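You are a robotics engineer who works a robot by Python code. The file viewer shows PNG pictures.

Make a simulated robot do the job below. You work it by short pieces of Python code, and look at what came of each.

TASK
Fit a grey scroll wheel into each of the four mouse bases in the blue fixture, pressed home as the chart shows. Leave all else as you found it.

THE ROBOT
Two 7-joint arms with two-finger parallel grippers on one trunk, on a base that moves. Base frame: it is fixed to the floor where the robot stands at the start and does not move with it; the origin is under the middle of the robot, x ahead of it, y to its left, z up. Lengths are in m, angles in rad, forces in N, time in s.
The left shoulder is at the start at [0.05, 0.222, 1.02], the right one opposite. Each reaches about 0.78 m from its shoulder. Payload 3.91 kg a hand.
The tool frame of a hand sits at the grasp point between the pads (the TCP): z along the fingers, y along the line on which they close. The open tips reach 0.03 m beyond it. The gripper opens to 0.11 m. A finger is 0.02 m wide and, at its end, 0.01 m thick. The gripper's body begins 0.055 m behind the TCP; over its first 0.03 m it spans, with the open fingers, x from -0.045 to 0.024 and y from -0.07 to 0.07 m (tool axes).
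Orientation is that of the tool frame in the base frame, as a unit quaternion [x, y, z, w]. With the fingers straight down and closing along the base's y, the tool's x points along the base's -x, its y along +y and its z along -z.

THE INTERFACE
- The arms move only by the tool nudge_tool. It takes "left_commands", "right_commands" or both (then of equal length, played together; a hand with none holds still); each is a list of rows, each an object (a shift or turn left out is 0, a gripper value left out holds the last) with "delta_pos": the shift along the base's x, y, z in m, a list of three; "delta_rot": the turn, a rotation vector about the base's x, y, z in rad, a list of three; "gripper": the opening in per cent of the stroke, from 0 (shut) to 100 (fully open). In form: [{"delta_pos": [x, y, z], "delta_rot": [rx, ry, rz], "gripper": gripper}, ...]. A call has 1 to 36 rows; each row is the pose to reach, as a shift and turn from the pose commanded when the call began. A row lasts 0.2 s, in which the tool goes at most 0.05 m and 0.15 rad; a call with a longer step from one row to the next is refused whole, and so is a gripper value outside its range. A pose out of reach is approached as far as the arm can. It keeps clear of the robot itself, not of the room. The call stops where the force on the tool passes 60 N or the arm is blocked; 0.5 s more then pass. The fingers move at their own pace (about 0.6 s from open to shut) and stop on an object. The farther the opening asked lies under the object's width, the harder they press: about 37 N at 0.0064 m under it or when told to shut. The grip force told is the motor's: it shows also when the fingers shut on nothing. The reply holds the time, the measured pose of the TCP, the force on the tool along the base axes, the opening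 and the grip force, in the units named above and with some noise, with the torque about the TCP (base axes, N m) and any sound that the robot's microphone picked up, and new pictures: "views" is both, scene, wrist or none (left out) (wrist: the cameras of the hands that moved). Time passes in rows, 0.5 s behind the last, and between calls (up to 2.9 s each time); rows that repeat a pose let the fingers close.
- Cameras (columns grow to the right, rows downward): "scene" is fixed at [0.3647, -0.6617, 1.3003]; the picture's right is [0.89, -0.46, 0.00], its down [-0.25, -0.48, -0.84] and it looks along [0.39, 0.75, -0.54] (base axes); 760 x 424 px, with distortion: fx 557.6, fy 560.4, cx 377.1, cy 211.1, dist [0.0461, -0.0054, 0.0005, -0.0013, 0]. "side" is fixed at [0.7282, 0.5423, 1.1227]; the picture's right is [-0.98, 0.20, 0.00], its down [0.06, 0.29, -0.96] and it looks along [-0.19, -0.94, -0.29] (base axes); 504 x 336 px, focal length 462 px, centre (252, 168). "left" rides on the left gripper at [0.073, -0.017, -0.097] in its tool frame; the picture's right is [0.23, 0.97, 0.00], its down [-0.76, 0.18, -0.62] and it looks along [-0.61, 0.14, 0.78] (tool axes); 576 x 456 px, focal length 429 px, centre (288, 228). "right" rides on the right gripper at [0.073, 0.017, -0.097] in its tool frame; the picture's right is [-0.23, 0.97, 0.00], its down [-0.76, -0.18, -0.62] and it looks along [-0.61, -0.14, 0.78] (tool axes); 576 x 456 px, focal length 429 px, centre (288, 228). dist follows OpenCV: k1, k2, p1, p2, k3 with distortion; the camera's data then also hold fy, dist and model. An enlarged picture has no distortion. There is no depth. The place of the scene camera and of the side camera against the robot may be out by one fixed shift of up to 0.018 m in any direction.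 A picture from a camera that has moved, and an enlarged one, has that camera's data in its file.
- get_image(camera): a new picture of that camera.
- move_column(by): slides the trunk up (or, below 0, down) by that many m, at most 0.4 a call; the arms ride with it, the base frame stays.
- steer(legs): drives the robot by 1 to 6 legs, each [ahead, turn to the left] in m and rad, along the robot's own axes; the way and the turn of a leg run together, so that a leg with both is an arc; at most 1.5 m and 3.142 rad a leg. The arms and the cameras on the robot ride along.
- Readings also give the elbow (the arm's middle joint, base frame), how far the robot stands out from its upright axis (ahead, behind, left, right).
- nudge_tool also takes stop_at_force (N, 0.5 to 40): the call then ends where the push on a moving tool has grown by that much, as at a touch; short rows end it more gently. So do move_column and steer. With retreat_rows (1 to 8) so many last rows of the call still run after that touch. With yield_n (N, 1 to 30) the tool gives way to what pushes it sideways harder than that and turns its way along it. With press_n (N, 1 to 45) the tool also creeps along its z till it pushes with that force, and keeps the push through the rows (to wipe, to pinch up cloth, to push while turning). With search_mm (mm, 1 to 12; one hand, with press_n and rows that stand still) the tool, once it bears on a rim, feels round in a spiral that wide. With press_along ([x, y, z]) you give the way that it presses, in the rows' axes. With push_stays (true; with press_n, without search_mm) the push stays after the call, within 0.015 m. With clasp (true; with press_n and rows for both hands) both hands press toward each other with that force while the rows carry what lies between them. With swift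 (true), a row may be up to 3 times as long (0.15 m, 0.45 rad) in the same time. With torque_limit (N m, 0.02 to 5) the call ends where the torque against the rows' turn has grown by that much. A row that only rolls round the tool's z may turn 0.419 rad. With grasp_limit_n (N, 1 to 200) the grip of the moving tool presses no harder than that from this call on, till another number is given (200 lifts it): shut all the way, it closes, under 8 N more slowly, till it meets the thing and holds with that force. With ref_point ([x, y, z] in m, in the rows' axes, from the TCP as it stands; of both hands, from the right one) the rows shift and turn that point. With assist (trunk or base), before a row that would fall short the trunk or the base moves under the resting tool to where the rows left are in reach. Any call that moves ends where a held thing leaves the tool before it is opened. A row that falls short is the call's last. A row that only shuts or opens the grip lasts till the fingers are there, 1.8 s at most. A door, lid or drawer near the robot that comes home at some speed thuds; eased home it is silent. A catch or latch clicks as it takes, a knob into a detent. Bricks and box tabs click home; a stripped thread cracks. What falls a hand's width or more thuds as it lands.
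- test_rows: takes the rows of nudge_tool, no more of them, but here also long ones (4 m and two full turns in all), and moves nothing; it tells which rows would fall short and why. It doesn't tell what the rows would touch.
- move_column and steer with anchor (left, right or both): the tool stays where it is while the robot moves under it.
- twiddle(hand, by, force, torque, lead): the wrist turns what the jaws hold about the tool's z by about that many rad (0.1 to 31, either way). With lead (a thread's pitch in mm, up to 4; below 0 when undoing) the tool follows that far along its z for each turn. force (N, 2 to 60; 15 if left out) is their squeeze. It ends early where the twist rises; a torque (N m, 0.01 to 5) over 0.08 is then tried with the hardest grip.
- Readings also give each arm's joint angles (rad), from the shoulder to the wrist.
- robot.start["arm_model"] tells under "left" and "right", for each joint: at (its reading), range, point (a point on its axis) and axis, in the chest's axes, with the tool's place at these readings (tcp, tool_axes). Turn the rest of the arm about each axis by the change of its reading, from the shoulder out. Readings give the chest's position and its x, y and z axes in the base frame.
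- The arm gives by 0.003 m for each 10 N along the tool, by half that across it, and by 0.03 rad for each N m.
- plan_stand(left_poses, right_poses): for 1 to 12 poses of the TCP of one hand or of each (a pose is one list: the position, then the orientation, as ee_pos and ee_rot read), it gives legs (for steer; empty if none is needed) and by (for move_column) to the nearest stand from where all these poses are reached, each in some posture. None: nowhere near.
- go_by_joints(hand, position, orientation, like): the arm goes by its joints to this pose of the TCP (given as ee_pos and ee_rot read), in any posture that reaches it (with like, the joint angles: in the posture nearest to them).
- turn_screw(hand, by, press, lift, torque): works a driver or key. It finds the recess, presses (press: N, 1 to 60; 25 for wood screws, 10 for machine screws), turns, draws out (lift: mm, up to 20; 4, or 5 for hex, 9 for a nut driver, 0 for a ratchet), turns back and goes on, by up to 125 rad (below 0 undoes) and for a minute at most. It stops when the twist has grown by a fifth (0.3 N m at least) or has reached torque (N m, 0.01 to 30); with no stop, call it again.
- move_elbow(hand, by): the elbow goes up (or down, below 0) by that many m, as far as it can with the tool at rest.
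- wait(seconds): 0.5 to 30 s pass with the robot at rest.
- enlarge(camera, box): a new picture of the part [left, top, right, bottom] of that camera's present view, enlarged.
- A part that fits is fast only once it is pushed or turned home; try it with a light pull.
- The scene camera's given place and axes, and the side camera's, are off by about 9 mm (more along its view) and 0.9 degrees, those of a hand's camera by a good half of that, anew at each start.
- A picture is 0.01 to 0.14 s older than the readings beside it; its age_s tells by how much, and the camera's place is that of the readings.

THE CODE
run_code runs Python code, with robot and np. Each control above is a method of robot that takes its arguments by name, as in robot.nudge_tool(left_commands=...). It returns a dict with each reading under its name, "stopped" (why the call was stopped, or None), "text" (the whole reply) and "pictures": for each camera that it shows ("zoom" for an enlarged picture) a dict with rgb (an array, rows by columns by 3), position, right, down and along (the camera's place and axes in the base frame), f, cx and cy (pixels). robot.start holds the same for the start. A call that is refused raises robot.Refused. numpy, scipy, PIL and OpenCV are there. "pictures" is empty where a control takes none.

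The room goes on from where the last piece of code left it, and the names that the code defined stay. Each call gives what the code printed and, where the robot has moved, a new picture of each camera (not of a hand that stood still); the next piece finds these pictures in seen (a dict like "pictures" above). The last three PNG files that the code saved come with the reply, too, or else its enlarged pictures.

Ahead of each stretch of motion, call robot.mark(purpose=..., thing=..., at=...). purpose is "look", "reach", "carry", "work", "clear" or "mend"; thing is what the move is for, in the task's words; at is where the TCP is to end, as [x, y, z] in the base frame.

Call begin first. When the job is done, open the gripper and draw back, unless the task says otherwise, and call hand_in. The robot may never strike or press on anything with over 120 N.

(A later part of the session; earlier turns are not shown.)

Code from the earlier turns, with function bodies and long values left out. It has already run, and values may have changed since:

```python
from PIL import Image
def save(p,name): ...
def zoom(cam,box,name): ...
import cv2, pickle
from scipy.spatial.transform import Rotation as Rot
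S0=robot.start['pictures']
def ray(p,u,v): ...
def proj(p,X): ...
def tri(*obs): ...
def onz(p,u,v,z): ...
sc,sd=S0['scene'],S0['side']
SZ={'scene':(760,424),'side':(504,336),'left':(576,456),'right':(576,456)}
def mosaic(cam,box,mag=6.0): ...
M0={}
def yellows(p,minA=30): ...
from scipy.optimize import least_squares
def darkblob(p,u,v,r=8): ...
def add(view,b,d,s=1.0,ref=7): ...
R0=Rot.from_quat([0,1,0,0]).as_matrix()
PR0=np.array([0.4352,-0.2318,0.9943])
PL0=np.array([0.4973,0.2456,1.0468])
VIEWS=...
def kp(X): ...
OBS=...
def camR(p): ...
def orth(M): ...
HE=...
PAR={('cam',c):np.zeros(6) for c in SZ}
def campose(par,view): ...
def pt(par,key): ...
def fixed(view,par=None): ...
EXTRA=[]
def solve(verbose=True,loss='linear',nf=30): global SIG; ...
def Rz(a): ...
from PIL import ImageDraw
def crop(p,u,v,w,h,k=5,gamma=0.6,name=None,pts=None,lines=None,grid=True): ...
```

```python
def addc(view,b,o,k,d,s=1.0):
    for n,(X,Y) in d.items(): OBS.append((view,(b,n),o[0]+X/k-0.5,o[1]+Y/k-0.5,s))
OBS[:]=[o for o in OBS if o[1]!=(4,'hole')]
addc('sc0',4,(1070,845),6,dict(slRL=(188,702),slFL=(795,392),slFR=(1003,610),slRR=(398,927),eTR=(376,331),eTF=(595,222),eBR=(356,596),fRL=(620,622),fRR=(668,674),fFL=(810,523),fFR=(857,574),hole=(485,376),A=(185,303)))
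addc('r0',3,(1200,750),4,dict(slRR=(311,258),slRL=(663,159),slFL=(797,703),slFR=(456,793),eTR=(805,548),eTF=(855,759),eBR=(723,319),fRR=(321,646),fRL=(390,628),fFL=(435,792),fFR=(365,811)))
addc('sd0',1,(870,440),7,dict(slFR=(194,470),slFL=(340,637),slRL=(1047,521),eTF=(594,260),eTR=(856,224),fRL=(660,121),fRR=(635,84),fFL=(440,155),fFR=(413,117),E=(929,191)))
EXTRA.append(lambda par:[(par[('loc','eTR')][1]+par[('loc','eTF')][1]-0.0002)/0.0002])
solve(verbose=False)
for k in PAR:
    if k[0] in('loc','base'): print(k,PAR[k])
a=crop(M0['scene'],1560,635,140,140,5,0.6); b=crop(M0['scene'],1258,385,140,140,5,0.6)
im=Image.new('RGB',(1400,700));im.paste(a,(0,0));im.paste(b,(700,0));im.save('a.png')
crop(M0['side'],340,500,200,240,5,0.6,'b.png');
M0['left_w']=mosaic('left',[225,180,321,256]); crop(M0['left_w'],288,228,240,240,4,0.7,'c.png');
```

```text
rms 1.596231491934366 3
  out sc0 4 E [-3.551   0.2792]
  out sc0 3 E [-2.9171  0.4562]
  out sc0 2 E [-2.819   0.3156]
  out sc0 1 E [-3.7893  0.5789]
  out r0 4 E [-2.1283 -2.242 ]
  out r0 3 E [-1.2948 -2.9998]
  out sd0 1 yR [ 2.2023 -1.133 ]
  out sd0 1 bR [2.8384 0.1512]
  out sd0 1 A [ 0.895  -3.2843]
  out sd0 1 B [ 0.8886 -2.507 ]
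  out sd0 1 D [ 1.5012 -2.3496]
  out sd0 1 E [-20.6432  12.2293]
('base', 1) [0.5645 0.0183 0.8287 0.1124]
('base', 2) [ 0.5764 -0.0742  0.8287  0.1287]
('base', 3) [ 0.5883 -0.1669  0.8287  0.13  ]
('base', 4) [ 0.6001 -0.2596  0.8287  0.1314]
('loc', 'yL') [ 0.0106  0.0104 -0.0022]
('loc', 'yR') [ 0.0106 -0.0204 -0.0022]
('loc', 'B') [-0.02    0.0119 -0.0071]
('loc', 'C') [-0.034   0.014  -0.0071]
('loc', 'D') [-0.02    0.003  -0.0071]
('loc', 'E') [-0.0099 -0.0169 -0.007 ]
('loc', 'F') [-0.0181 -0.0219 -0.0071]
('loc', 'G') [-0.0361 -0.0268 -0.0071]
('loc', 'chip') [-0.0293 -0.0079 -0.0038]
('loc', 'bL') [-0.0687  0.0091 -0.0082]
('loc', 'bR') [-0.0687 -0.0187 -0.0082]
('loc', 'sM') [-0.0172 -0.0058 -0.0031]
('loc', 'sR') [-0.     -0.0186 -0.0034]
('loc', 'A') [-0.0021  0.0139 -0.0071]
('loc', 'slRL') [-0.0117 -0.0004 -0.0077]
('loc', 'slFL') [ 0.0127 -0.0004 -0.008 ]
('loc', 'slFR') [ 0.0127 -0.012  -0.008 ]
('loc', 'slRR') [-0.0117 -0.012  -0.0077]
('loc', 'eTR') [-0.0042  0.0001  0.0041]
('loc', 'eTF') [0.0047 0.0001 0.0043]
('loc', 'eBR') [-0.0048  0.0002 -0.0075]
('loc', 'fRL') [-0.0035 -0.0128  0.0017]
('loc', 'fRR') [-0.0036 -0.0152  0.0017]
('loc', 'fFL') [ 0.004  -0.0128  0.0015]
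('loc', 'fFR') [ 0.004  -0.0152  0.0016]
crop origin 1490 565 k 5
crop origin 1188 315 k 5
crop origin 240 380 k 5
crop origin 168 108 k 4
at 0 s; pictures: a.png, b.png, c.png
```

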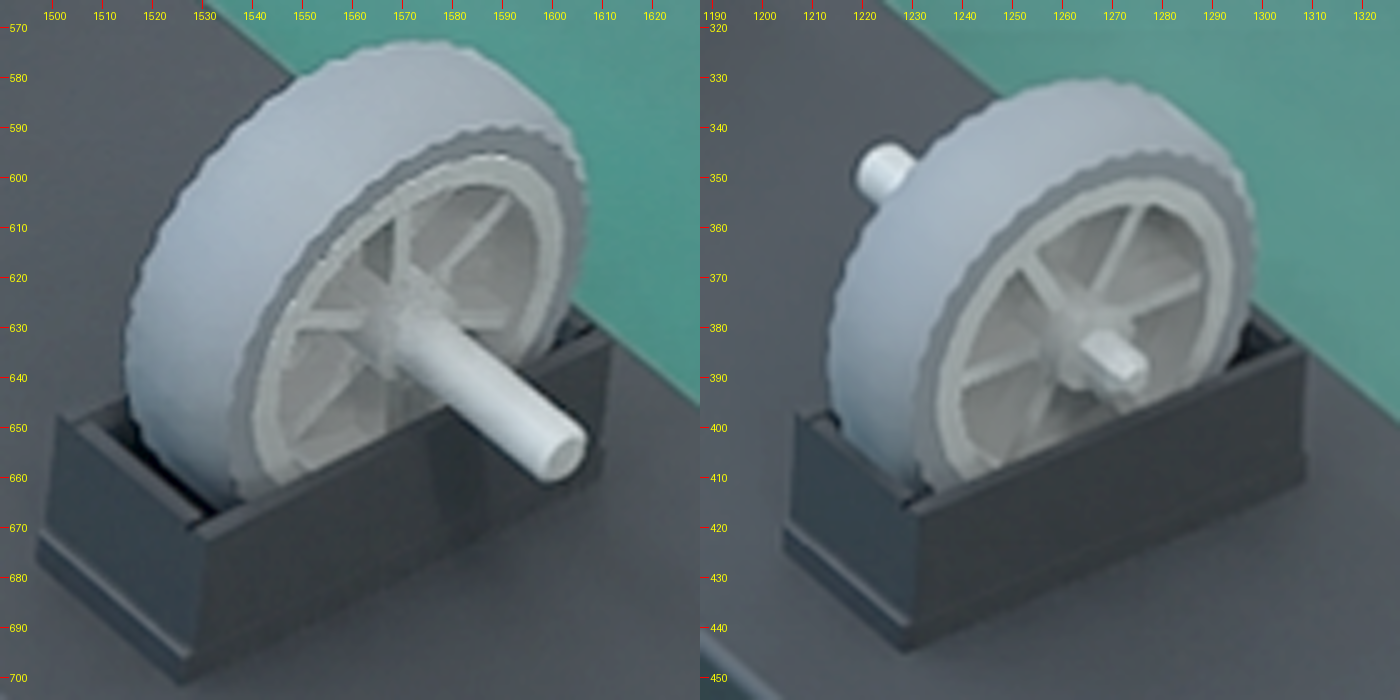

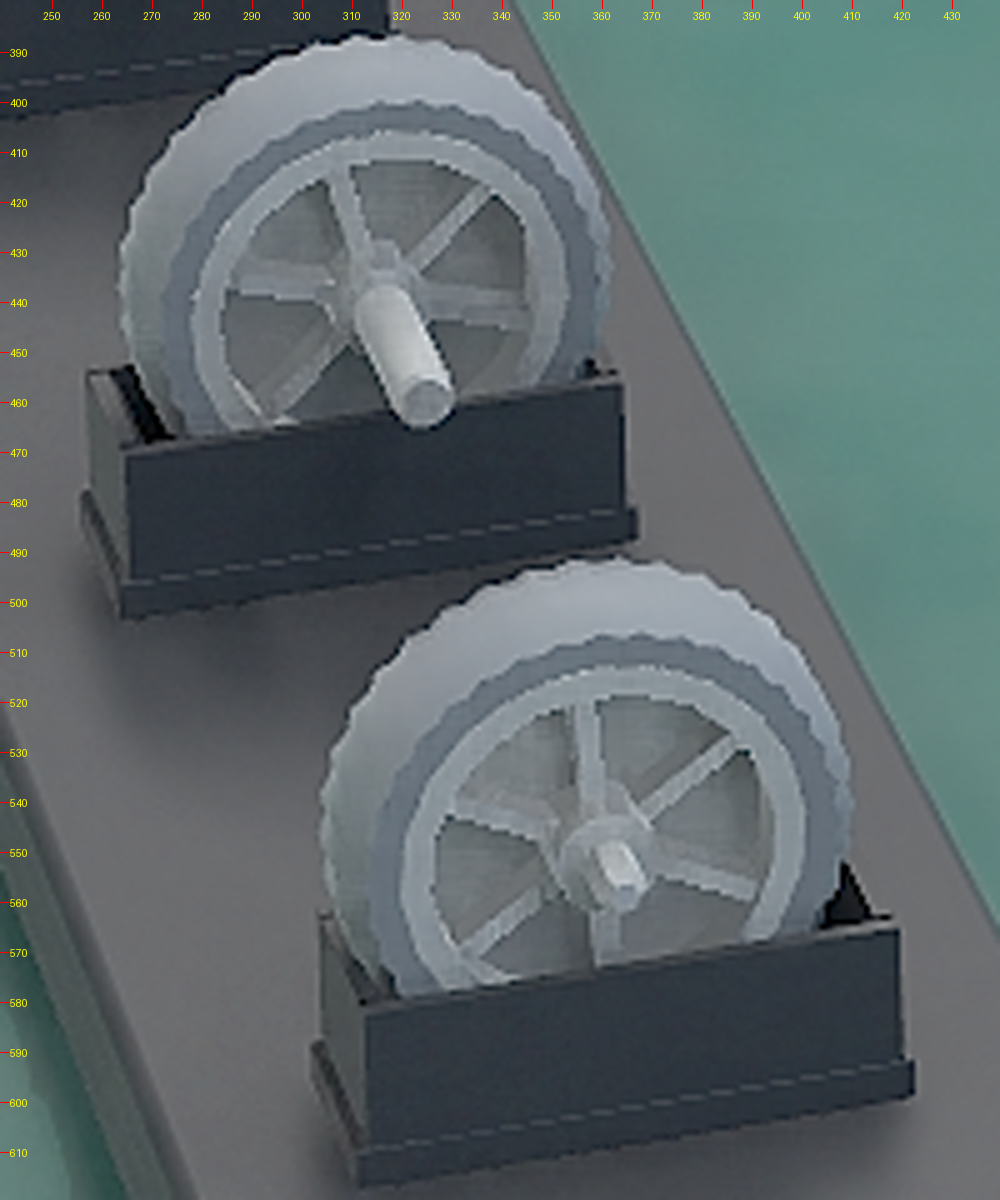

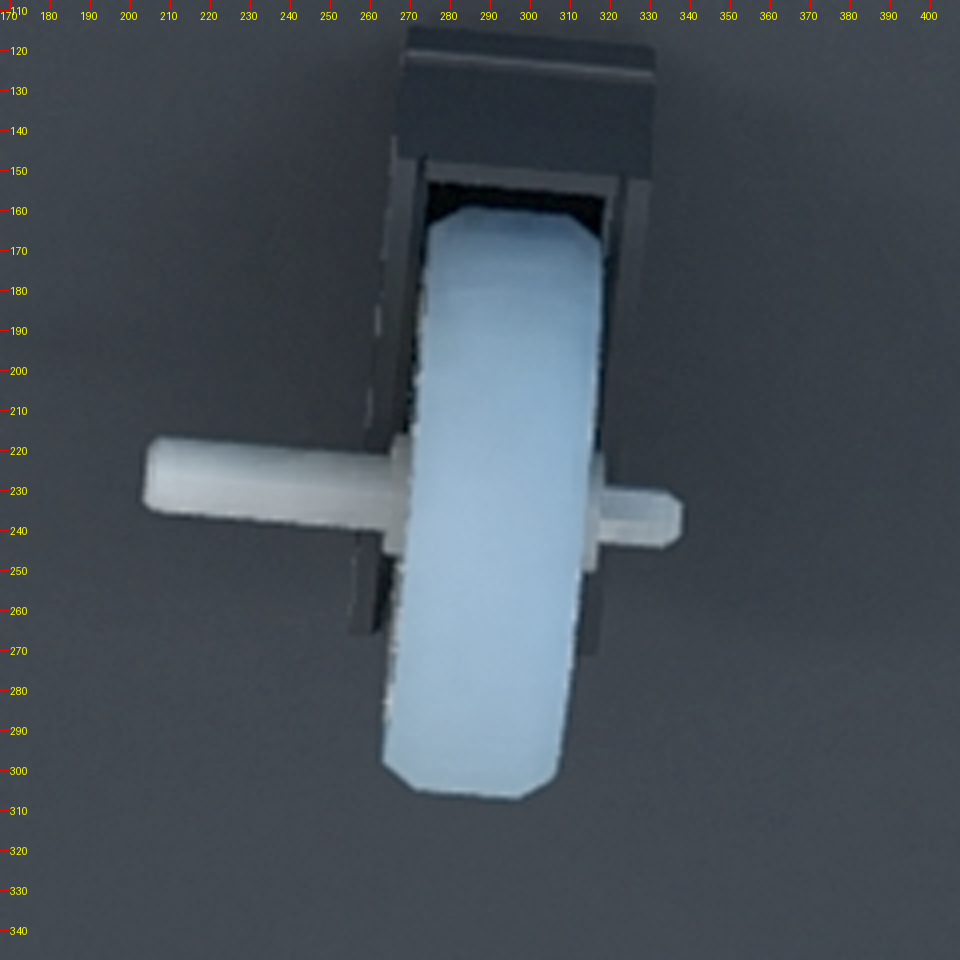

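```python
OBS[:]=[(o if not(o[0]=='sd0' and o[1]==(1,'E')) else ('sd0',(1,'F'))+o[2:]) for o in OBS]
def addf(view,o,k,d,s=1.0):
    for n,(X,Y) in d.items(): OBS.append((view,('f',n),o[0]+X/k-0.5,o[1]+Y/k-0.5,s))
_pt=pt
PAR[('strip',0)]=np.array([0.697,-0.008,0.816,0.128,0.054,0.0125,0.0048])
def pt(par,key):
    if key[0]=='h':
        i,sx,sy=key[1]; S=par[('strip',0)]
        return S[:3]+Rz(S[3])@np.array([sx*S[5],-(i-1)*S[4]+sy*S[6],0])
    return _pt(par,key)
def addh(view,i,o,k,d,s=1.0):
    for n,(X,Y) in d.items(): OBS.append((view,('h',(i,)+n),o[0]+X/k-0.5,o[1]+Y/k-0.5,s))
addh('sc0',5,(1490,565),5,{(-1,1):(57,413),(-1,-1):(205,541),(1,-1):(615,338)})
addh('sc0',3,(1188,315),5,{(-1,1):(95,415),(-1,-1):(218,515),(1,-1):(608,345)})
addh('sd0',2,(240,380),5,{(1,-1):(85,371),(1,1):(124,452),(-1,1):(623,381)})
addh('sd0',1,(240,380),5,{(1,-1):(318,912),(1,1):(364,1010),(-1,1):(899,922)})
solve(verbose=False)
for k in PAR: print(k,PAR[k])
from scipy.spatial import ConvexHull
def wheel_pts(C,Rw,r,hw,n=72,ch=(0.0008,0.0014)):
    a=np.linspace(0,2*np.pi,n,endpoint=False); out=[]
    for rr,yy in [(r,hw-ch[1]),(r,-hw+ch[1]),(r-ch[0],hw),(r-ch[0],-hw)]:
        out.append(np.c_[rr*np.cos(a),np.full(n,yy),rr*np.sin(a)])
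    return np.vstack(out)@Rw.T+C
def hull_d(P2,q):
    h=ConvexHull(P2); return (q@h.equations[:,:2].T+h.equations[:,2]).max(1)
def hull_line(P2):
    h=ConvexHull(P2); return list(P2[h.vertices])+[P2[h.vertices[0]]]
def circ(C,Rw,r,y,n=40):
    a=np.linspace(0,2*np.pi,n); return np.c_[r*np.cos(a),np.full(n,y),r*np.sin(a)]@Rw.T+C
def wheel_edge(p,C,thr):
    c=proj(p,C); rad=int(p['f']*0.018/np.linalg.norm(C-p['position']))
    u0,v0=int(c[0])-rad,int(c[1])-rad
    w=cv2.GaussianBlur(p['rgb'][v0:v0+2*rad,u0:u0+2*rad,0].astype(np.float32),(0,0),0.6)
    w=cv2.resize(w,None,fx=4,fy=4,interpolation=cv2.INTER_CUBIC)
    cs,_=cv2.findContours((w>thr).astype(np.uint8),cv2.RETR_EXTERNAL,cv2.CHAIN_APPROX_NONE)
    q=max(cs,key=cv2.contourArea)[::6,0,:]
    return (q+0.5)/4-0.5+[u0,v0]
S=PAR[('strip',0)]; FS={v:fixed(v) for v in ('sc0','sd0')}
W={}
for i in range(1,6):
    C=pt(PAR,('h',(i,0,0)))+[0,0,0.004]
    E={'sc0':wheel_edge(FS['sc0'],C,66),'sd0':wheel_edge(FS['sd0'],C,58)}
    def f(x):
        return np.concatenate([hull_d(proj(FS[v],wheel_pts(x[:3],Rz(S[3]),x[3],x[4])),E[v]) for v in E])
    x=np.r_[C,0.0115,0.0036]
    for fs in (3,1,0.5): x=least_squares(f,x,x_scale=1e-3,loss='cauchy',f_scale=fs).x
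    W[i]=x; print(i,x,Rz(S[3]).T@(x[:3]-pt(PAR,('h',(i,0,0))))*1000)
def show_wheel(p,C,Rw,r,hw,k=4,size=150,Ls=0.0076,Ll=0.0143):
    c=proj(p,C)
    L=[hull_line(proj(p,wheel_pts(C,Rw,r,hw))),proj(p,circ(C,Rw,0.0015,-Ll)),proj(p,circ(C,Rw,0.0008,Ls))]
    return crop(p,c[0],c[1],size,size,k,0.7,lines=L,grid=False)
def sheet(ims,cols,name):
    w,h=max(i.size[0] for i in ims),max(i.size[1] for i in ims); im=Image.new('RGB',(w*cols,h*((len(ims)+cols-1)//cols)))
    for j,a in enumerate(ims): im.paste(a,(w*(j%cols),h*(j//cols)))
    im.save(name)
sheet([show_wheel(FS[v],W[i][:3],Rz(S[3]+(np.pi if i in(2,3) else 0)),W[i][3],W[i][4],3,130) for v in FS for i in W],5,'a.png')
```

```text
rms 0.37897962932800644 2
  out sd0 2 chip [0.7259 3.3563]
('cam', 'scene') [ 0.005  -0.0042  0.0078  0.0025 -0.0014 -0.011 ]
('cam', 'side') [ 0.0099  0.0018 -0.0055  0.0065 -0.0026  0.0003]
('cam', 'left') [-0.0085  0.0008  0.0026 -0.0012 -0.0082 -0.0055]
('cam', 'right') [-0.0016 -0.0003 -0.      0.0007  0.003  -0.004 ]
('base', 1) [0.5649 0.0184 0.8303 0.1272]
('base', 2) [ 0.5768 -0.0742  0.8303  0.1292]
('base', 3) [ 0.5887 -0.1669  0.8303  0.1291]
('base', 4) [ 0.6006 -0.2594  0.8303  0.1293]
('loc', 'yL') [ 0.0104  0.0104 -0.002 ]
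('loc', 'yR') [ 0.0104 -0.0204 -0.002 ]
('loc', 'B') [-0.0199  0.012  -0.0074]
('loc', 'C') [-0.0339  0.0139 -0.0074]
('loc', 'D') [-0.0199  0.003  -0.0074]
('loc', 'E') [-0.009  -0.0168 -0.0074]
('loc', 'F') [-0.018  -0.0218 -0.0074]
('loc', 'G') [-0.0359 -0.0268 -0.0074]
('loc', 'chip') [-0.0293 -0.0079 -0.0039]
('loc', 'bL') [-0.0686  0.009  -0.0086]
('loc', 'bR') [-0.0686 -0.0188 -0.0086]
('loc', 'sM') [-0.0174 -0.0058 -0.003 ]
('loc', 'sR') [-0.0001 -0.0185 -0.0033]
('loc', 'A') [-0.002   0.0139 -0.0074]
('f', 'fixc1') [0.5989 0.0671 0.8113]
('f', 'lens') [0.5802 0.1411 0.8054]
('f', 'bolt4') [ 0.5798 -0.328   0.8064]
('loc', 'slRL') [-0.0119 -0.0005 -0.0075]
('loc', 'slFL') [ 0.0124 -0.0004 -0.0075]
('loc', 'slFR') [ 0.0123 -0.012  -0.0075]
('loc', 'slRR') [-0.0118 -0.012  -0.0077]
('loc', 'eTR') [-0.0045  0.0001  0.0044]
('loc', 'eTF') [0.0044 0.0001 0.0046]
('loc', 'eBR') [-0.0048  0.0002 -0.0074]
('loc', 'fRL') [-0.0039 -0.0128  0.002 ]
('loc', 'fRR') [-0.0039 -0.0152  0.002 ]
('loc', 'fFL') [ 0.0037 -0.0128  0.0019]
('loc', 'fFR') [ 0.0036 -0.0152  0.002 ]
('strip', 0) [ 0.6975 -0.0008  0.8173  0.1279  0.0546  0.0119  0.0048]
1 [ 0.6985 -0.0005  0.8237  0.0101  0.0032] [1.0871 0.1575 6.4272]
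2 [ 0.7036 -0.0547  0.8227  0.0116  0.0024] [-0.7596  0.3926  5.4528]
3 [ 0.7106 -0.1088  0.8225  0.0114 -0.0005] [-0.735   0.4177  5.1984]
4 [ 0.7191 -0.1634  0.8239  0.0099  0.0035] [ 0.7352 -0.1811  6.5999]
5 [ 0.7263 -0.2178  0.8242  0.0096  0.0036] [ 0.8645 -0.3713  6.9658]
crop origin 948 97 k 3
crop origin 1060 200 k 3
crop origin 1190 308 k 3
crop origin 1340 421 k 3
crop origin 1498 550 k 3
crop origin 290 472 k 3
crop origin 248 368 k 3
crop origin 204 277 k 3
crop origin 160 193 k 3
crop origin 126 121 k 3
at 0 s; pictures: a.png
```

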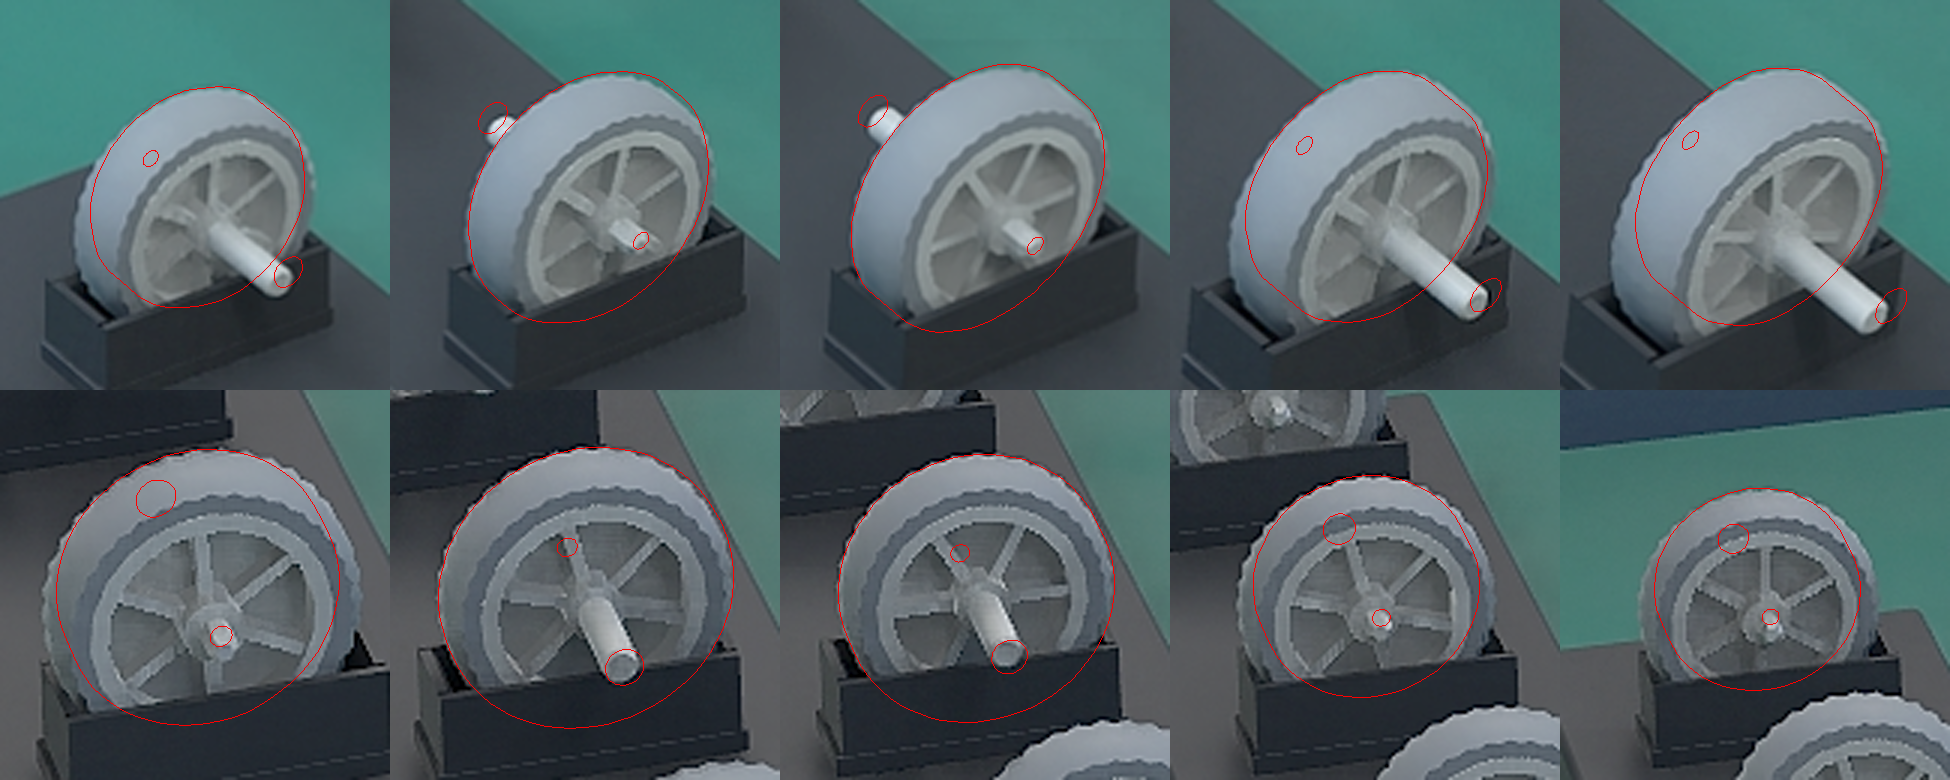

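```python
_crop=crop
import io,contextlib
def qcrop(*a,**k):
    with contextlib.redirect_stdout(io.StringIO()): return _crop(*a,**k)
EE={}
for i in range(1,6):
    C=pt(PAR,('h',(i,0,0)))+[0,0,0.005]
    for v,th in (('sc0',55),('sd0',50)):
        q=wheel_edge(FS[v],C,th); c=proj(FS[v],C)
        d=hull_d(proj(FS[v],wheel_pts(C,Rz(S[3]),0.0115,0.0036)),q)
        ok=(np.abs(d)<4)&((q[:,1]-c[1])+(0.45*(q[:,0]-c[0]) if v=='sc0' else 0)<3)
        EE[i,v]=q[ok]
def f(x):
    return np.concatenate([hull_d(proj(FS[v],wheel_pts(x[3*i-3:3*i],Rz(S[3]),x[15],x[16])),EE[i,v]) for i,v in EE])
x=np.r_[np.concatenate([pt(PAR,('h',(i,0,0)))+[0,0,0.005] for i in range(1,6)]),0.0115,0.0036]
x=least_squares(f,x,x_scale=1e-3,loss='cauchy',f_scale=0.7).x
RW,HW=x[15:]; print('r,hw',RW,HW)
for i in range(1,6):
    W[i]=x[3*i-3:3*i]; print(i,W[i],Rz(S[3]).T@(W[i]-pt(PAR,('h',(i,0,0))))*1000)
def show_wheel(p,C,Rw,k=4,size=150,Ls=0.0076,Ll=0.0143):
    c=proj(p,C)
    L=[hull_line(proj(p,wheel_pts(C,Rw,RW,HW))),proj(p,circ(C,Rw,0.0012,-Ll)),proj(p,circ(C,Rw,0.0006,Ls))]
    return qcrop(p,c[0],c[1],size,size,k,0.7,lines=L,grid=False)
sheet([show_wheel(FS[v],W[i][:3],Rz(S[3]+(np.pi if i in(2,3) else 0)),3,130) for v in FS for i in W],5,'a.png')
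def fixcam(p,cam):
    d=PAR[('cam',cam)]; q=dict(p); Rc=orth(camR(S0[cam]))@Rot.from_rotvec(d[3:]).as_matrix()
    q.update(position=S0[cam]['position']+d[:3],right=Rc[:,0],down=Rc[:,1],along=Rc[:,2]); return q
scf,sdf=fixcam(sc,'scene'),fixcam(sd,'side')
print('chart bottom left',tri((scf,369,191),(sdf,163,329)),'top left',tri((scf,444,29),(sdf,27,63)))
print('cabinet top corner',tri((scf,511,322),(sdf,210,106)))
print('table', tri((FS['sc0'],891,209),(FS['sd0'],485,681)))
```

```text
r,hw 0.011452932507976337 0.0032577415333238683
1 [ 0.6983 -0.0005  0.8222] [0.8798 0.197  4.9154]
2 [ 0.7038 -0.055   0.8222] [-0.6843  0.0533  4.9261]
3 [ 0.7107 -0.1093  0.8223] [-0.7139 -0.0212  5.0538]
4 [ 0.7191 -0.1633  0.8224] [ 0.6763 -0.0977  5.0884]
5 [ 0.726  -0.2176  0.8224] [ 0.6466 -0.1726  5.1401]
chart bottom left (array([0.7477, 0.1018, 0.8051]), [0.0002, 0.0002]) top left (array([0.8573, 0.0634, 1.0851]), [0.0026, 0.0026])
cabinet top corner (array([ 0.6362, -0.401 ,  0.968 ]), [0.001, 0.001])
table (array([0.6741, 0.0251, 0.8006]), [0.0, 0.0])
at 0 s; pictures: a.png
```

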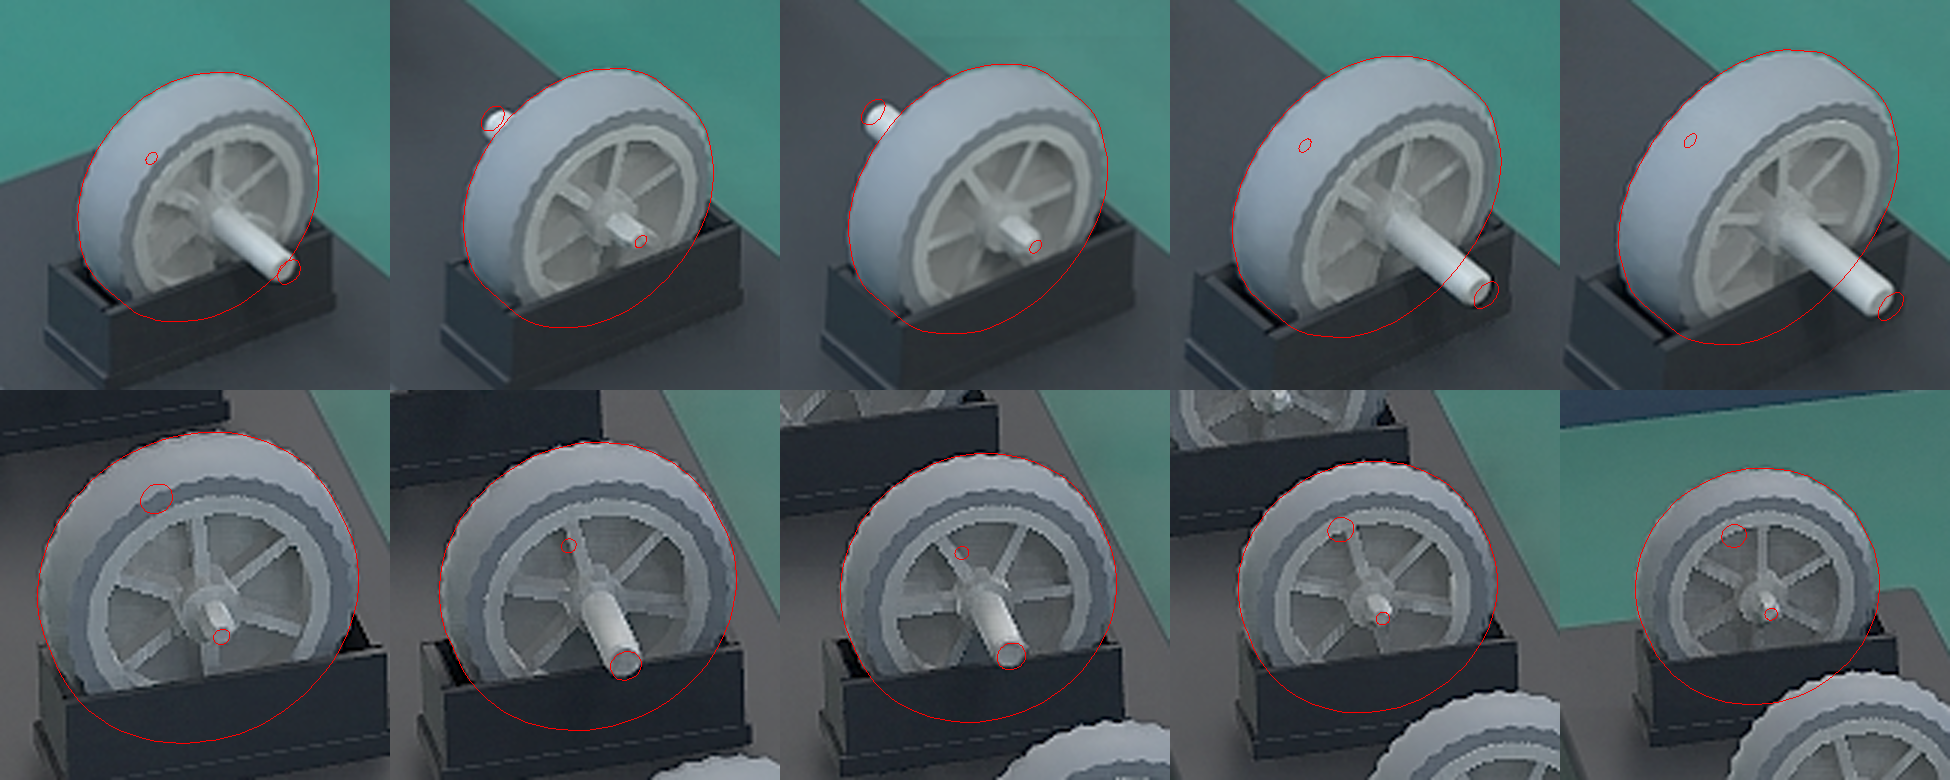

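```python
YAW=0.1285
def toolR(yaw): return Rz(yaw)@R0
def quat(R): return Rot.from_matrix(R).as_quat()
ra=fixed('r0a')
print('table corner',onz(ra,418,420,0.80),onz(ra,1640,0,0.80),'leg',onz(scf,195,383,0.0))
poses=[list(W[i]+[0,0,0.028])+list(quat(toolR(YAW+np.pi/2))) for i in (1,4,5)]+[list(W[3]+[0,0,0.028])+list(quat(toolR(YAW-np.pi/2)))]
poses+=[list(PAR[('base',b)][:3]+[0,-0.008,0.028])+list(quat(toolR(YAW+np.pi/2))) for b in (1,2,3,4)]
poses+=[list(W[i]+[0,0,0.08])+list(quat(toolR(YAW+np.pi/2))) for i in (1,5)]
poses=[[float(a) for a in p] for p in poses]
r=robot.plan_stand(right_poses=poses); print(r['text'])
AM=robot.start['arm_model']['right']
def fk(q,full=False):
    T=np.eye(4); pts=[]
    for qi,q0,p,a in zip(q,AM['at'],AM['point'],AM['axis']):
        pts.append((T@np.r_[p,1])[:3])
        R=Rot.from_rotvec(np.array(a)/np.linalg.norm(a)*(qi-q0)).as_matrix(); A=np.eye(4); A[:3,:3]=R; A[:3,3]=p-R@p; T=T@A
    P=(T@np.r_[AM['tcp'],1])[:3]; R=T[:3,:3]@np.array(AM['tool_axes']).T
    return (P,R,pts) if full else (P,R)
# chart plane
ey=Rz(YAW)[:,1]; ex=Rz(YAW)[:,0]; ez=np.array([0,0,1.])
o,d=ray(scf,444,29); B=np.array([0.7477,0.1018,0.8051]); T=o+d*((B-o)@ey)/(d@ey); print('chart top',T,(T-B)@ex)
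o,d=ray(sdf,27,63); T=o+d*((B-o)@ey)/(d@ey); print('chart top',T,(T-B)@ex)
# front clips and fixture wall in the base's own axes
def loc(b,X): B=PAR[('base',b)]; return Rz(B[3]).T@(np.array(X)-B[:3])
def locray(v,b,u,w):
    o,d=ray(fixed(v),u,w); B=PAR[('base',b)]; return loc(b,o),Rz(B[3]).T@d
def tri2(*rs):
    A=sum(np.eye(3)-np.outer(d,d) for o,d in rs); b=sum((np.eye(3)-np.outer(d,d))@o for o,d in rs); X=np.linalg.solve(A,b)
    return X*1000,[round(float(np.linalg.norm(np.cross(X-o,d)))*1000,2) for o,d in rs]
print('clipL',tri2(locray('sc0',4,1070+820/6,845+187/6),locray('r0',3,1200+1046/4,750+777/4)))
print('clipR',tri2(locray('sc0',4,1070+1252/6,845+630/6),locray('r0',3,1200+351/4,750+961/4)))
print('wall top',tri2(locray('sc0',3,802,587),locray('r0',3,1639,765),locray('sd0',1,1058,582)))
```

```text
table corner [ 0.4833 -0.3565  0.8   ] [ 0.4518 -0.0736  0.8   ] leg [0.4116 0.5661 0.    ]
legs: [[0.0, 0.321], [0.2372, 0.0], [0.0, -0.321]]
by: 0.0
chart top [0.8946 0.1208 1.0649] 0.14812544475758022
chart top [0.8455 0.1144 1.0906] 0.09862602585812695
clipL (array([19.174 ,  7.0097, -8.1647]), [0.1, 0.1])
clipR (array([ 19.0624, -16.8382,  -8.0933]), [0.13, 0.13])
wall top (array([-4.9081, 32.6969, -5.6846]), [0.33, 0.24, 0.18])
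at 0 s; pictures: scene, side
```

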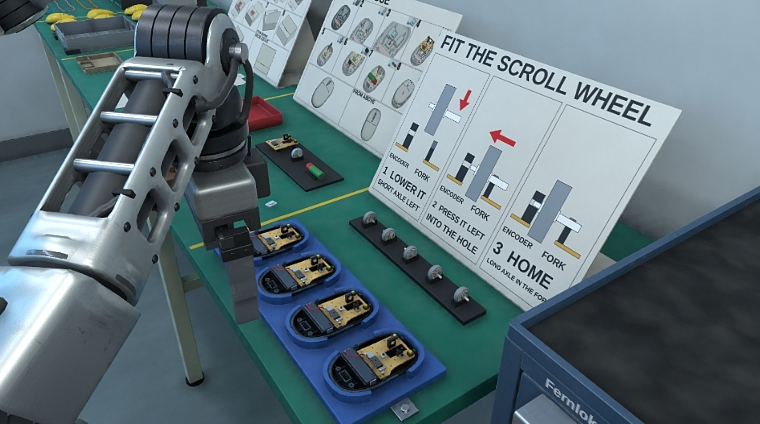

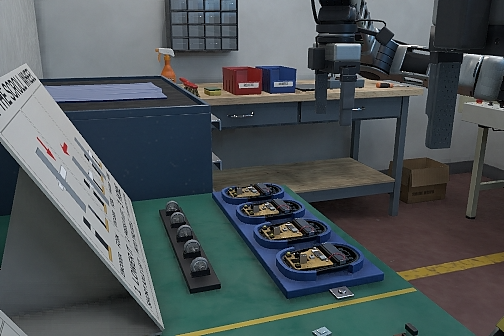

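```python
rng=np.array(AM['range'])
def ik_family(P,R,base,h,zc):
    Rb=Rz(h); Pc=Rb.T@(np.array(P)-[base[0],base[1],zc]); Rc=Rb.T@R; out=[]
    q=np.array(AM['at'])
    for q2 in (0.9,0.7,0.5,0.3,0.1,-0.1):
        def f(q):
            p,r=fk(q); return np.r_[(p-Pc)*10,Rot.from_matrix(r@Rc.T).as_rotvec(),(q[1]-q2)]
        s=least_squares(f,np.clip(q,rng[:,0]+1e-3,rng[:,1]-1e-3),bounds=(rng[:,0],rng[:,1]),max_nfev=40)
        if s.cost<1e-7:
            q=s.x; e=Rb@fk(q,True)[2][3]+[base[0],base[1],zc]; out.append((q.round(2),e.round(3)))
    return out
for zc in (1.02,1.12):
    print('chest',zc)
    for n,P,y in [('w3',W[3],-1),('w1',W[1],1),('w5',W[5],1),('b1',PAR[('base',1)][:3],1),('b4',PAR[('base',4)][:3],1)]:
        o=ik_family(P+[0,0,0.028],toolR(YAW+y*np.pi/2),(0.1795,0.0115),0.128,zc)
        print(n,len(o)); 
        for a in (o[:1]+o[-1:]): print('   ',a[0],a[1])
```

```text
chest 1.02
w3 1
    [ 1.17  0.5  -0.86  1.46  1.13 -2.    2.3 ] [ 0.524 -0.299  0.928]
    [ 1.17  0.5  -0.86  1.46  1.13 -2.    2.3 ] [ 0.524 -0.299  0.928]
w1 1
    [ 1.36  0.3  -1.16  1.33  1.28 -1.85 -0.63] [ 0.549 -0.236  0.966]
    [ 1.36  0.3  -1.16  1.33  1.28 -1.85 -0.63] [ 0.549 -0.236  0.966]
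w5 1
    [ 1.12  0.7  -0.75  1.43  1.11 -2.   -1.09] [ 0.497 -0.354  0.929]
    [ 1.12  0.7  -0.75  1.43  1.11 -2.   -1.09] [ 0.497 -0.354  0.929]
b1 0
b4 0
chest 1.12
w3 1
    [ 0.99  0.5  -0.9   1.42  1.   -1.81  2.25] [ 0.503 -0.301  0.982]
    [ 0.99  0.5  -0.9   1.42  1.   -1.81  2.25] [ 0.503 -0.301  0.982]
w1 2
    [ 1.18  0.3  -1.22  1.29  1.15 -1.68 -0.67] [ 0.535 -0.237  1.017]
    [ 0.9   0.1  -0.69  1.29  0.63 -1.96 -0.9 ] [ 0.5   -0.189  0.947]
w5 2
    [ 0.94  0.7  -0.79  1.39  1.04 -1.78 -1.13] [ 0.478 -0.356  0.991]
    [ 0.77  0.5  -0.4   1.39  0.69 -1.97 -1.3 ] [ 0.471 -0.312  0.943]
b1 2
    [ 1.82  0.3  -2.09  1.85  1.7  -1.08 -0.12] [ 0.547 -0.237  1.181]
    [ 2.07  0.1  -2.4   1.85  2.01 -0.77 -0.23] [ 0.525 -0.184  1.25 ]
b4 1
    [ 0.41  0.9  -0.32  1.98  1.05 -1.94 -1.01] [ 0.379 -0.418  0.953]
    [ 0.41  0.9  -0.32  1.98  1.05 -1.94 -1.01] [ 0.379 -0.418  0.953]
at 0 s; pictures: none, as the robot has not moved
```

```python
robot.mark(purpose='reach',thing='grey scroll wheels (stand at the bench)',at=[0.631,-0.163,1.094])
r=robot.move_column(by=0.10); print(r['stopped'])
r=robot.steer(legs=[[0.17,0.125]]); print(r['text']); LAST=r
```

```text
None
clock: 3.5
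left_ee_pos: [0.6328, 0.3132, 1.1468]
left_ee_rot: [-0.06, 0.998, 0.001, 0.0]
left_ft_force: [-0.4, 0.4, 0.0]
left_wrist_torque: [-0.04, 0.0, -0.01]
left_gripper_width: 0.1102
left_gripper_force: 0.0
left_joint angles: [1.943, 0.656, -1.429, 1.253, -1.389, 2.009, -2.484]
left_elbow: [0.402, 0.4304, 1.2129]
right_ee_pos: [0.6283, -0.1668, 1.0934]
right_ee_rot: [-0.061, 0.998, 0.0, 0.0]
right_ft_force: [-0.7, 0.0, 0.3]
right_wrist_torque: [0.03, 0.04, 0.01]
right_gripper_width: 0.11
right_gripper_force: 0.0
right_joint angles: [1.726, 0.819, -1.227, 1.686, 1.744, -2.009, 0.923]
right_elbow: [0.4811, -0.3792, 1.1608]
trunk travel left (down, up): [-0.361, 0.121]
robot x, y, heading: [0.1696, 0.0129, 0.121]
stands out: [0.545, 0.293, 0.454, 0.497]
chest position: [0.1682, 0.0108, 1.1196]
chest axes: [[0.9927, 0.1208, -0.0003], [-0.1208, 0.9927, -0.0001], [0.0003, 0.0001, 1.0]]
at 4 s; pictures: scene, right, left, side
```

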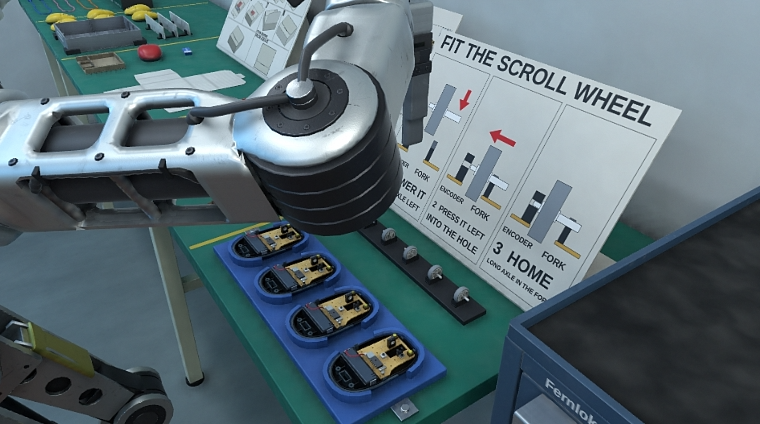

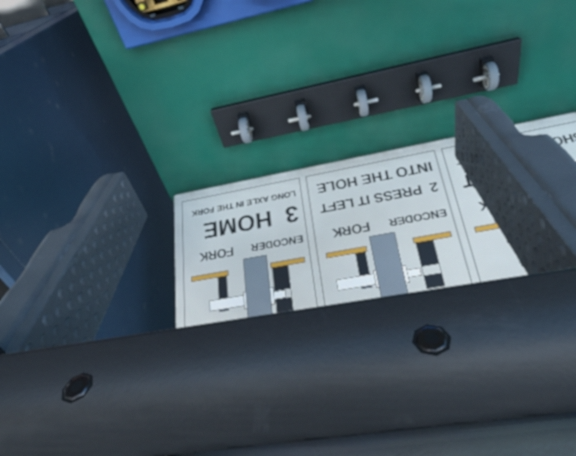

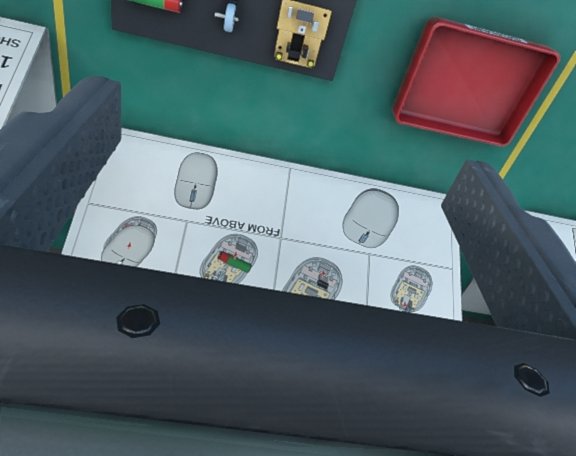

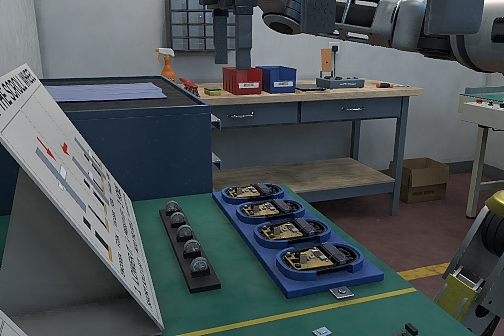

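```python
def toolpose(p,cam='right'):
    t,Rc=HE[cam]; Rt=orth(camR(p))@Rc.T; return p['position']-Rt@t,Rt
def yawtilt(R):
    v=Rot.from_matrix(R@R0.T).as_euler('ZYX'); return v
for j in range(4):
    r=robot.get_image(camera='right'); p=r['pictures']['right']; P,R=toolpose(p); print(P,yawtilt(R),p['age_s'])
print(r['text'],r.keys())
P,R=toolpose(seen['right']); print(P,yawtilt(R))
print(LAST['right_joint angles'],LAST['right_ee_rot'])
p,R_=fk(LAST['right_joint angles']); print(p, Rz(0.1211)@p+[0.1696,0.0103,1.12])
m=mosaic('right',[200,25,530,160]); save(m,'a.png'); M0['r1']=m
print([toolpose(t)[0] for t in m['tiles']])
z=zoom('right',[160,150,480,330],'b.png')
```

```text
[ 0.6281 -0.1664  1.0953] [0.1234 0.0003 0.0014] 0.028
[ 0.6281 -0.1664  1.0953] [0.1234 0.0003 0.0014] 0.028
[ 0.6281 -0.1664  1.0953] [0.1234 0.0003 0.0014] 0.028
[ 0.6281 -0.1664  1.0953] [0.1234 0.0003 0.0014] 0.028
taken dict_keys(['stopped', 'text', 'taken', 'pictures'])
[ 0.6281 -0.1664  1.0953] [0.1234 0.0003 0.0014]
[1.726, 0.819, -1.227, 1.686, 1.744, -2.009, 0.923] [-0.061, 0.998, 0.0, 0.0]
[ 0.4352 -0.2315 -0.0244] [ 0.6296 -0.167   1.0956]
[array([ 0.6281, -0.1664,  1.0953]), array([ 0.6281, -0.1664,  1.0953]), array([ 0.6281, -0.1664,  1.0953]), array([ 0.6281, -0.1664,  1.0953]), array([ 0.6281, -0.1664,  1.0953]), array([ 0.6281, -0.1664,  1.0953]), array([ 0.6281, -0.1664,  1.0953]), array([ 0.6281, -0.1664,  1.0953])]
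at 4 s; pictures: a.png, b.png
```

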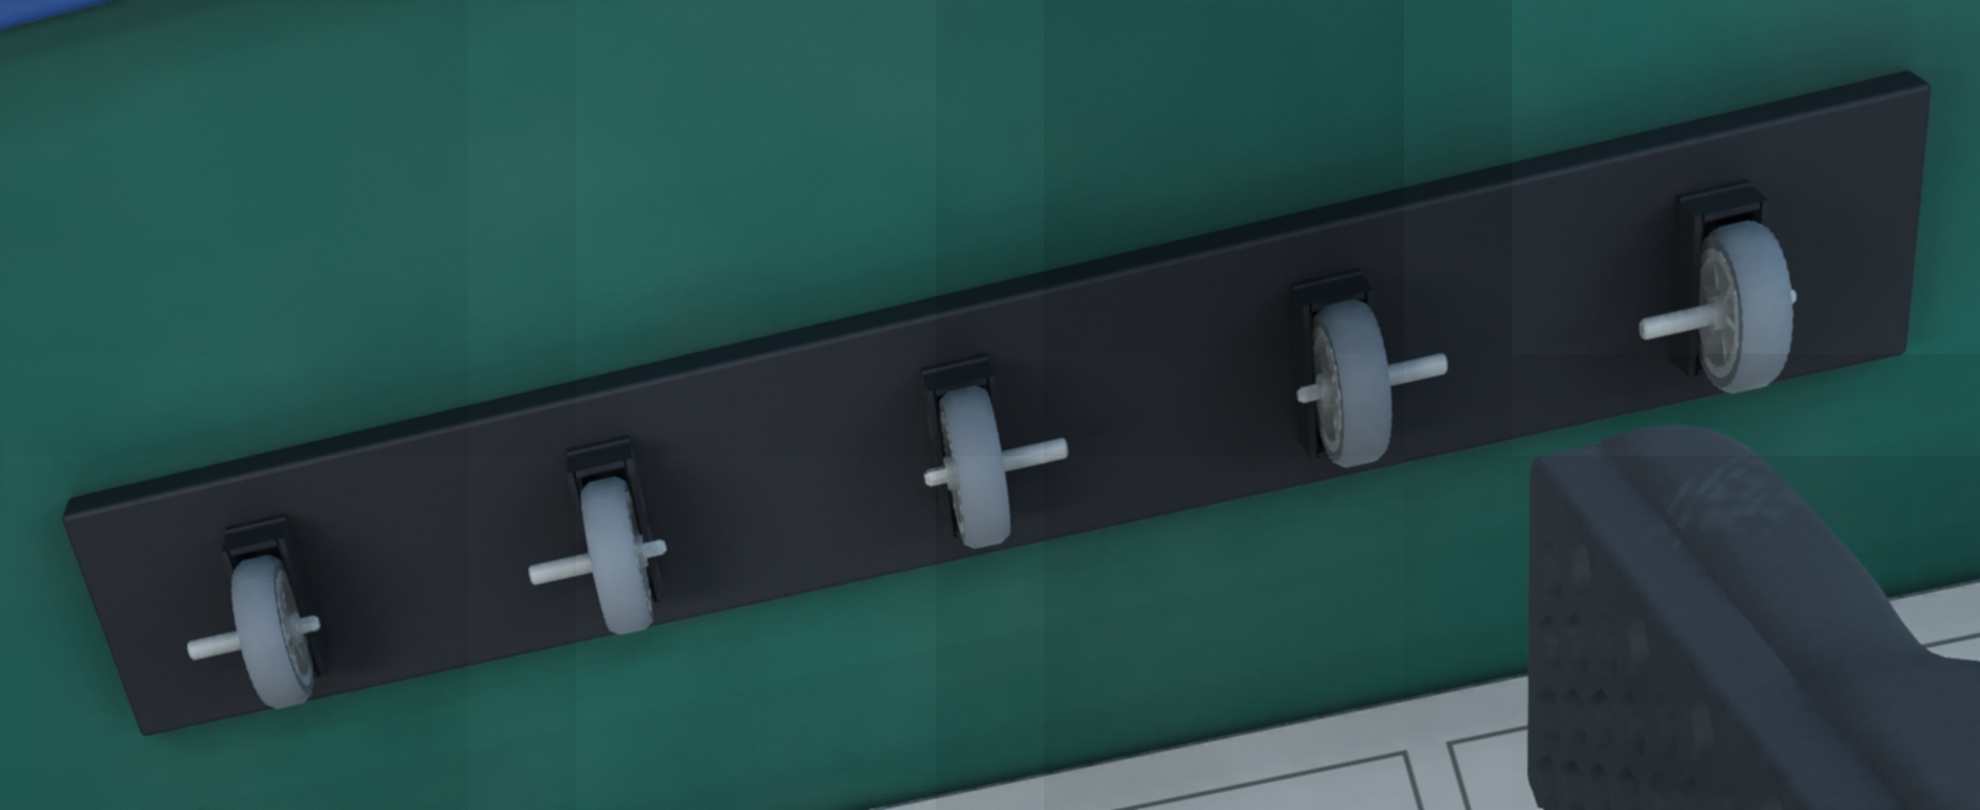

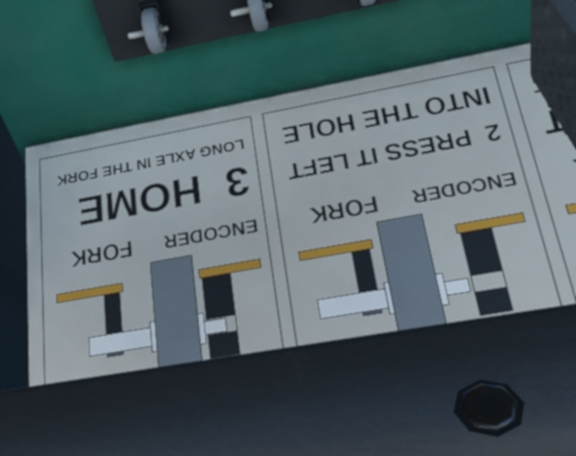

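```python
VIEWS['r1']=dict(cam='right',p=M0['r1'],P=np.array([0.6290,-0.1668,1.0944]),R=toolR(0.1222))
PAR[('view','r1')]=np.zeros(6)
for n,o in dict(s1=[('r1',64,519),('sc0',1579,787),('sd0',247,194)],s2=[('r1',143,735),('sc0',1711,715),('sd0',114,209)],s3=[('r1',1930,87),('sc0',891,186),('sd0',485,651)],s4=[('r1',1906,352),('sd0',299,683)]).items():
    for v,a,b in o: OBS.append((v,('f',n),a,b,3))
for n,o in dict(w5l=[('r1',190,650),('sc0',1602.7,655.9)],w3s=[('r1',925,478),('sc0',1273.5,390.1)],w2l=[('r1',1446,364),('sd0',325.1,460.1)],w1s=[('r1',1795,296),('sd0',365.3,559.1)]).items():
    for v,a,b in o: OBS.append((v,('f',n),a,b,1))
solve(verbose=False)
for k in PAR:
    if k[0] in('cam','base','strip','view'): print(k,PAR[k],SIG[k])
FS={v:fixed(v) for v in ('sc0','sd0','r1')}; S=PAR[('strip',0)]
for i in range(1,6):
    C=pt(PAR,('h',(i,0,0)))+[0,0,0.005]+ex*(-0.0007 if i in(2,3) else 0.0007)
    q=wheel_edge(FS['r1'],C,52); d=hull_d(proj(FS['r1'],wheel_pts(C,Rz(S[3]),RW,HW)),q); EE[i,'r1']=q[np.abs(d)<4]
def f(x):
    return np.concatenate([hull_d(proj(FS[v],wheel_pts(x[3*i-3:3*i],Rz(S[3]),x[15],x[16],ch=x[17:19])),EE[i,v]) for i,v in EE])
x=np.r_[np.concatenate([pt(PAR,('h',(i,0,0)))+[0,0,0.005] for i in range(1,6)]),0.0115,0.0033,0.0008,0.0014]
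x=least_squares(f,x,x_scale=1e-3,loss='cauchy',f_scale=0.7).x
RW,HW=x[15:17]; CH=x[17:19]; print('r,hw',RW,HW,CH)
tips={5:((190,650),(319,623)),4:((531,575),(666,547)),3:((1067,448),(925,478)),2:((1446,364),(1299,395)),1:((1643,329),(1795,296))}
for i in range(1,6):
    W[i]=x[3*i-3:3*i]; print(i,W[i],[Rz(S[3]).T@(onz(FS['r1'],*t,W[i][2])-W[i])*1000 for t in tips[i]])
c=proj(FS['r1'],W[3]); crop(FS['r1'],c[0]+20,c[1],200,200,5,0.7,'a.png',lines=[hull_line(proj(FS['r1'],wheel_pts(W[3],Rz(S[3]),RW,HW,ch=CH)))]+[proj(FS['r1'],circ(W[3],Rz(S[3]),0.0024,s*0.0039)) for s in (1,-1)])
```

```text
rms 0.40393607217643773 2
  out sd0 2 chip [0.8315 3.4233]
('cam', 'scene') [ 0.0038 -0.007   0.0112  0.0008  0.0004 -0.0104] [0.0012 0.0009 0.0016 0.0022 0.0016 0.0019]
('cam', 'side') [ 0.0149  0.0074 -0.0043  0.006   0.0002 -0.0023] [0.0014 0.0014 0.001  0.0011 0.0013 0.0026]
('cam', 'left') [-0.0083  0.0001  0.0029 -0.0048 -0.004  -0.0051] [0.0005 0.0008 0.0005 0.0039 0.0045 0.0025]
('cam', 'right') [-0.0015 -0.0001 -0.0004  0.0012  0.002  -0.0035] [0.0004 0.0004 0.0004 0.0024 0.0023 0.0013]
('base', 1) [0.5663 0.0197 0.8287 0.1257] [0.0006 0.0006 0.0006 0.0046]
('base', 2) [ 0.5782 -0.0734  0.8287  0.1285] [0.0006 0.0005 0.0006 0.0044]
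('base', 3) [ 0.5901 -0.1667  0.8287  0.1283] [0.0006 0.0004 0.0006 0.0039]
('base', 4) [ 0.6021 -0.2599  0.8287  0.1283] [0.0006 0.0005 0.0006 0.0039]
('strip', 0) [0.7001 0.0005 0.8153 0.127  0.055  0.012  0.0048] [0.0008 0.0008 0.0008 0.0021 0.0001 0.0001 0.0001]
('view', 'r1') [-0.0003 -0.0002 -0.0001 -0.0007  0.0011 -0.0003] [0.0003 0.0003 0.0003 0.0009 0.0009 0.0009]
r,hw 0.011433761083331474 0.0033025727254234393 [0.0008 0.0015]
1 [0.7007 0.0005 0.8205] [array([ -0.1515, -13.535 ,   0.    ]), array([-0.0767,  7.4997,  0.    ])]
2 [ 0.7063 -0.0543  0.8205] [array([ 0.0257, 13.7947,  0.    ]), array([-0.1975, -7.269 ,  0.    ])]
3 [ 0.7133 -0.1089  0.8206] [array([-0.0814, 13.7115,  0.    ]), array([-0.2928, -7.4776,  0.    ])]
4 [ 0.7217 -0.1634  0.8208] [array([ -0.1454, -13.3877,   0.    ]), array([0.1314, 7.699 , 0.    ])]
5 [ 0.7287 -0.2178  0.8206] [array([ -0.1615, -13.3749,   0.    ]), array([0.0691, 7.5872, 0.    ])]
crop origin 895 368 k 5
at 4 s; pictures: a.png
```

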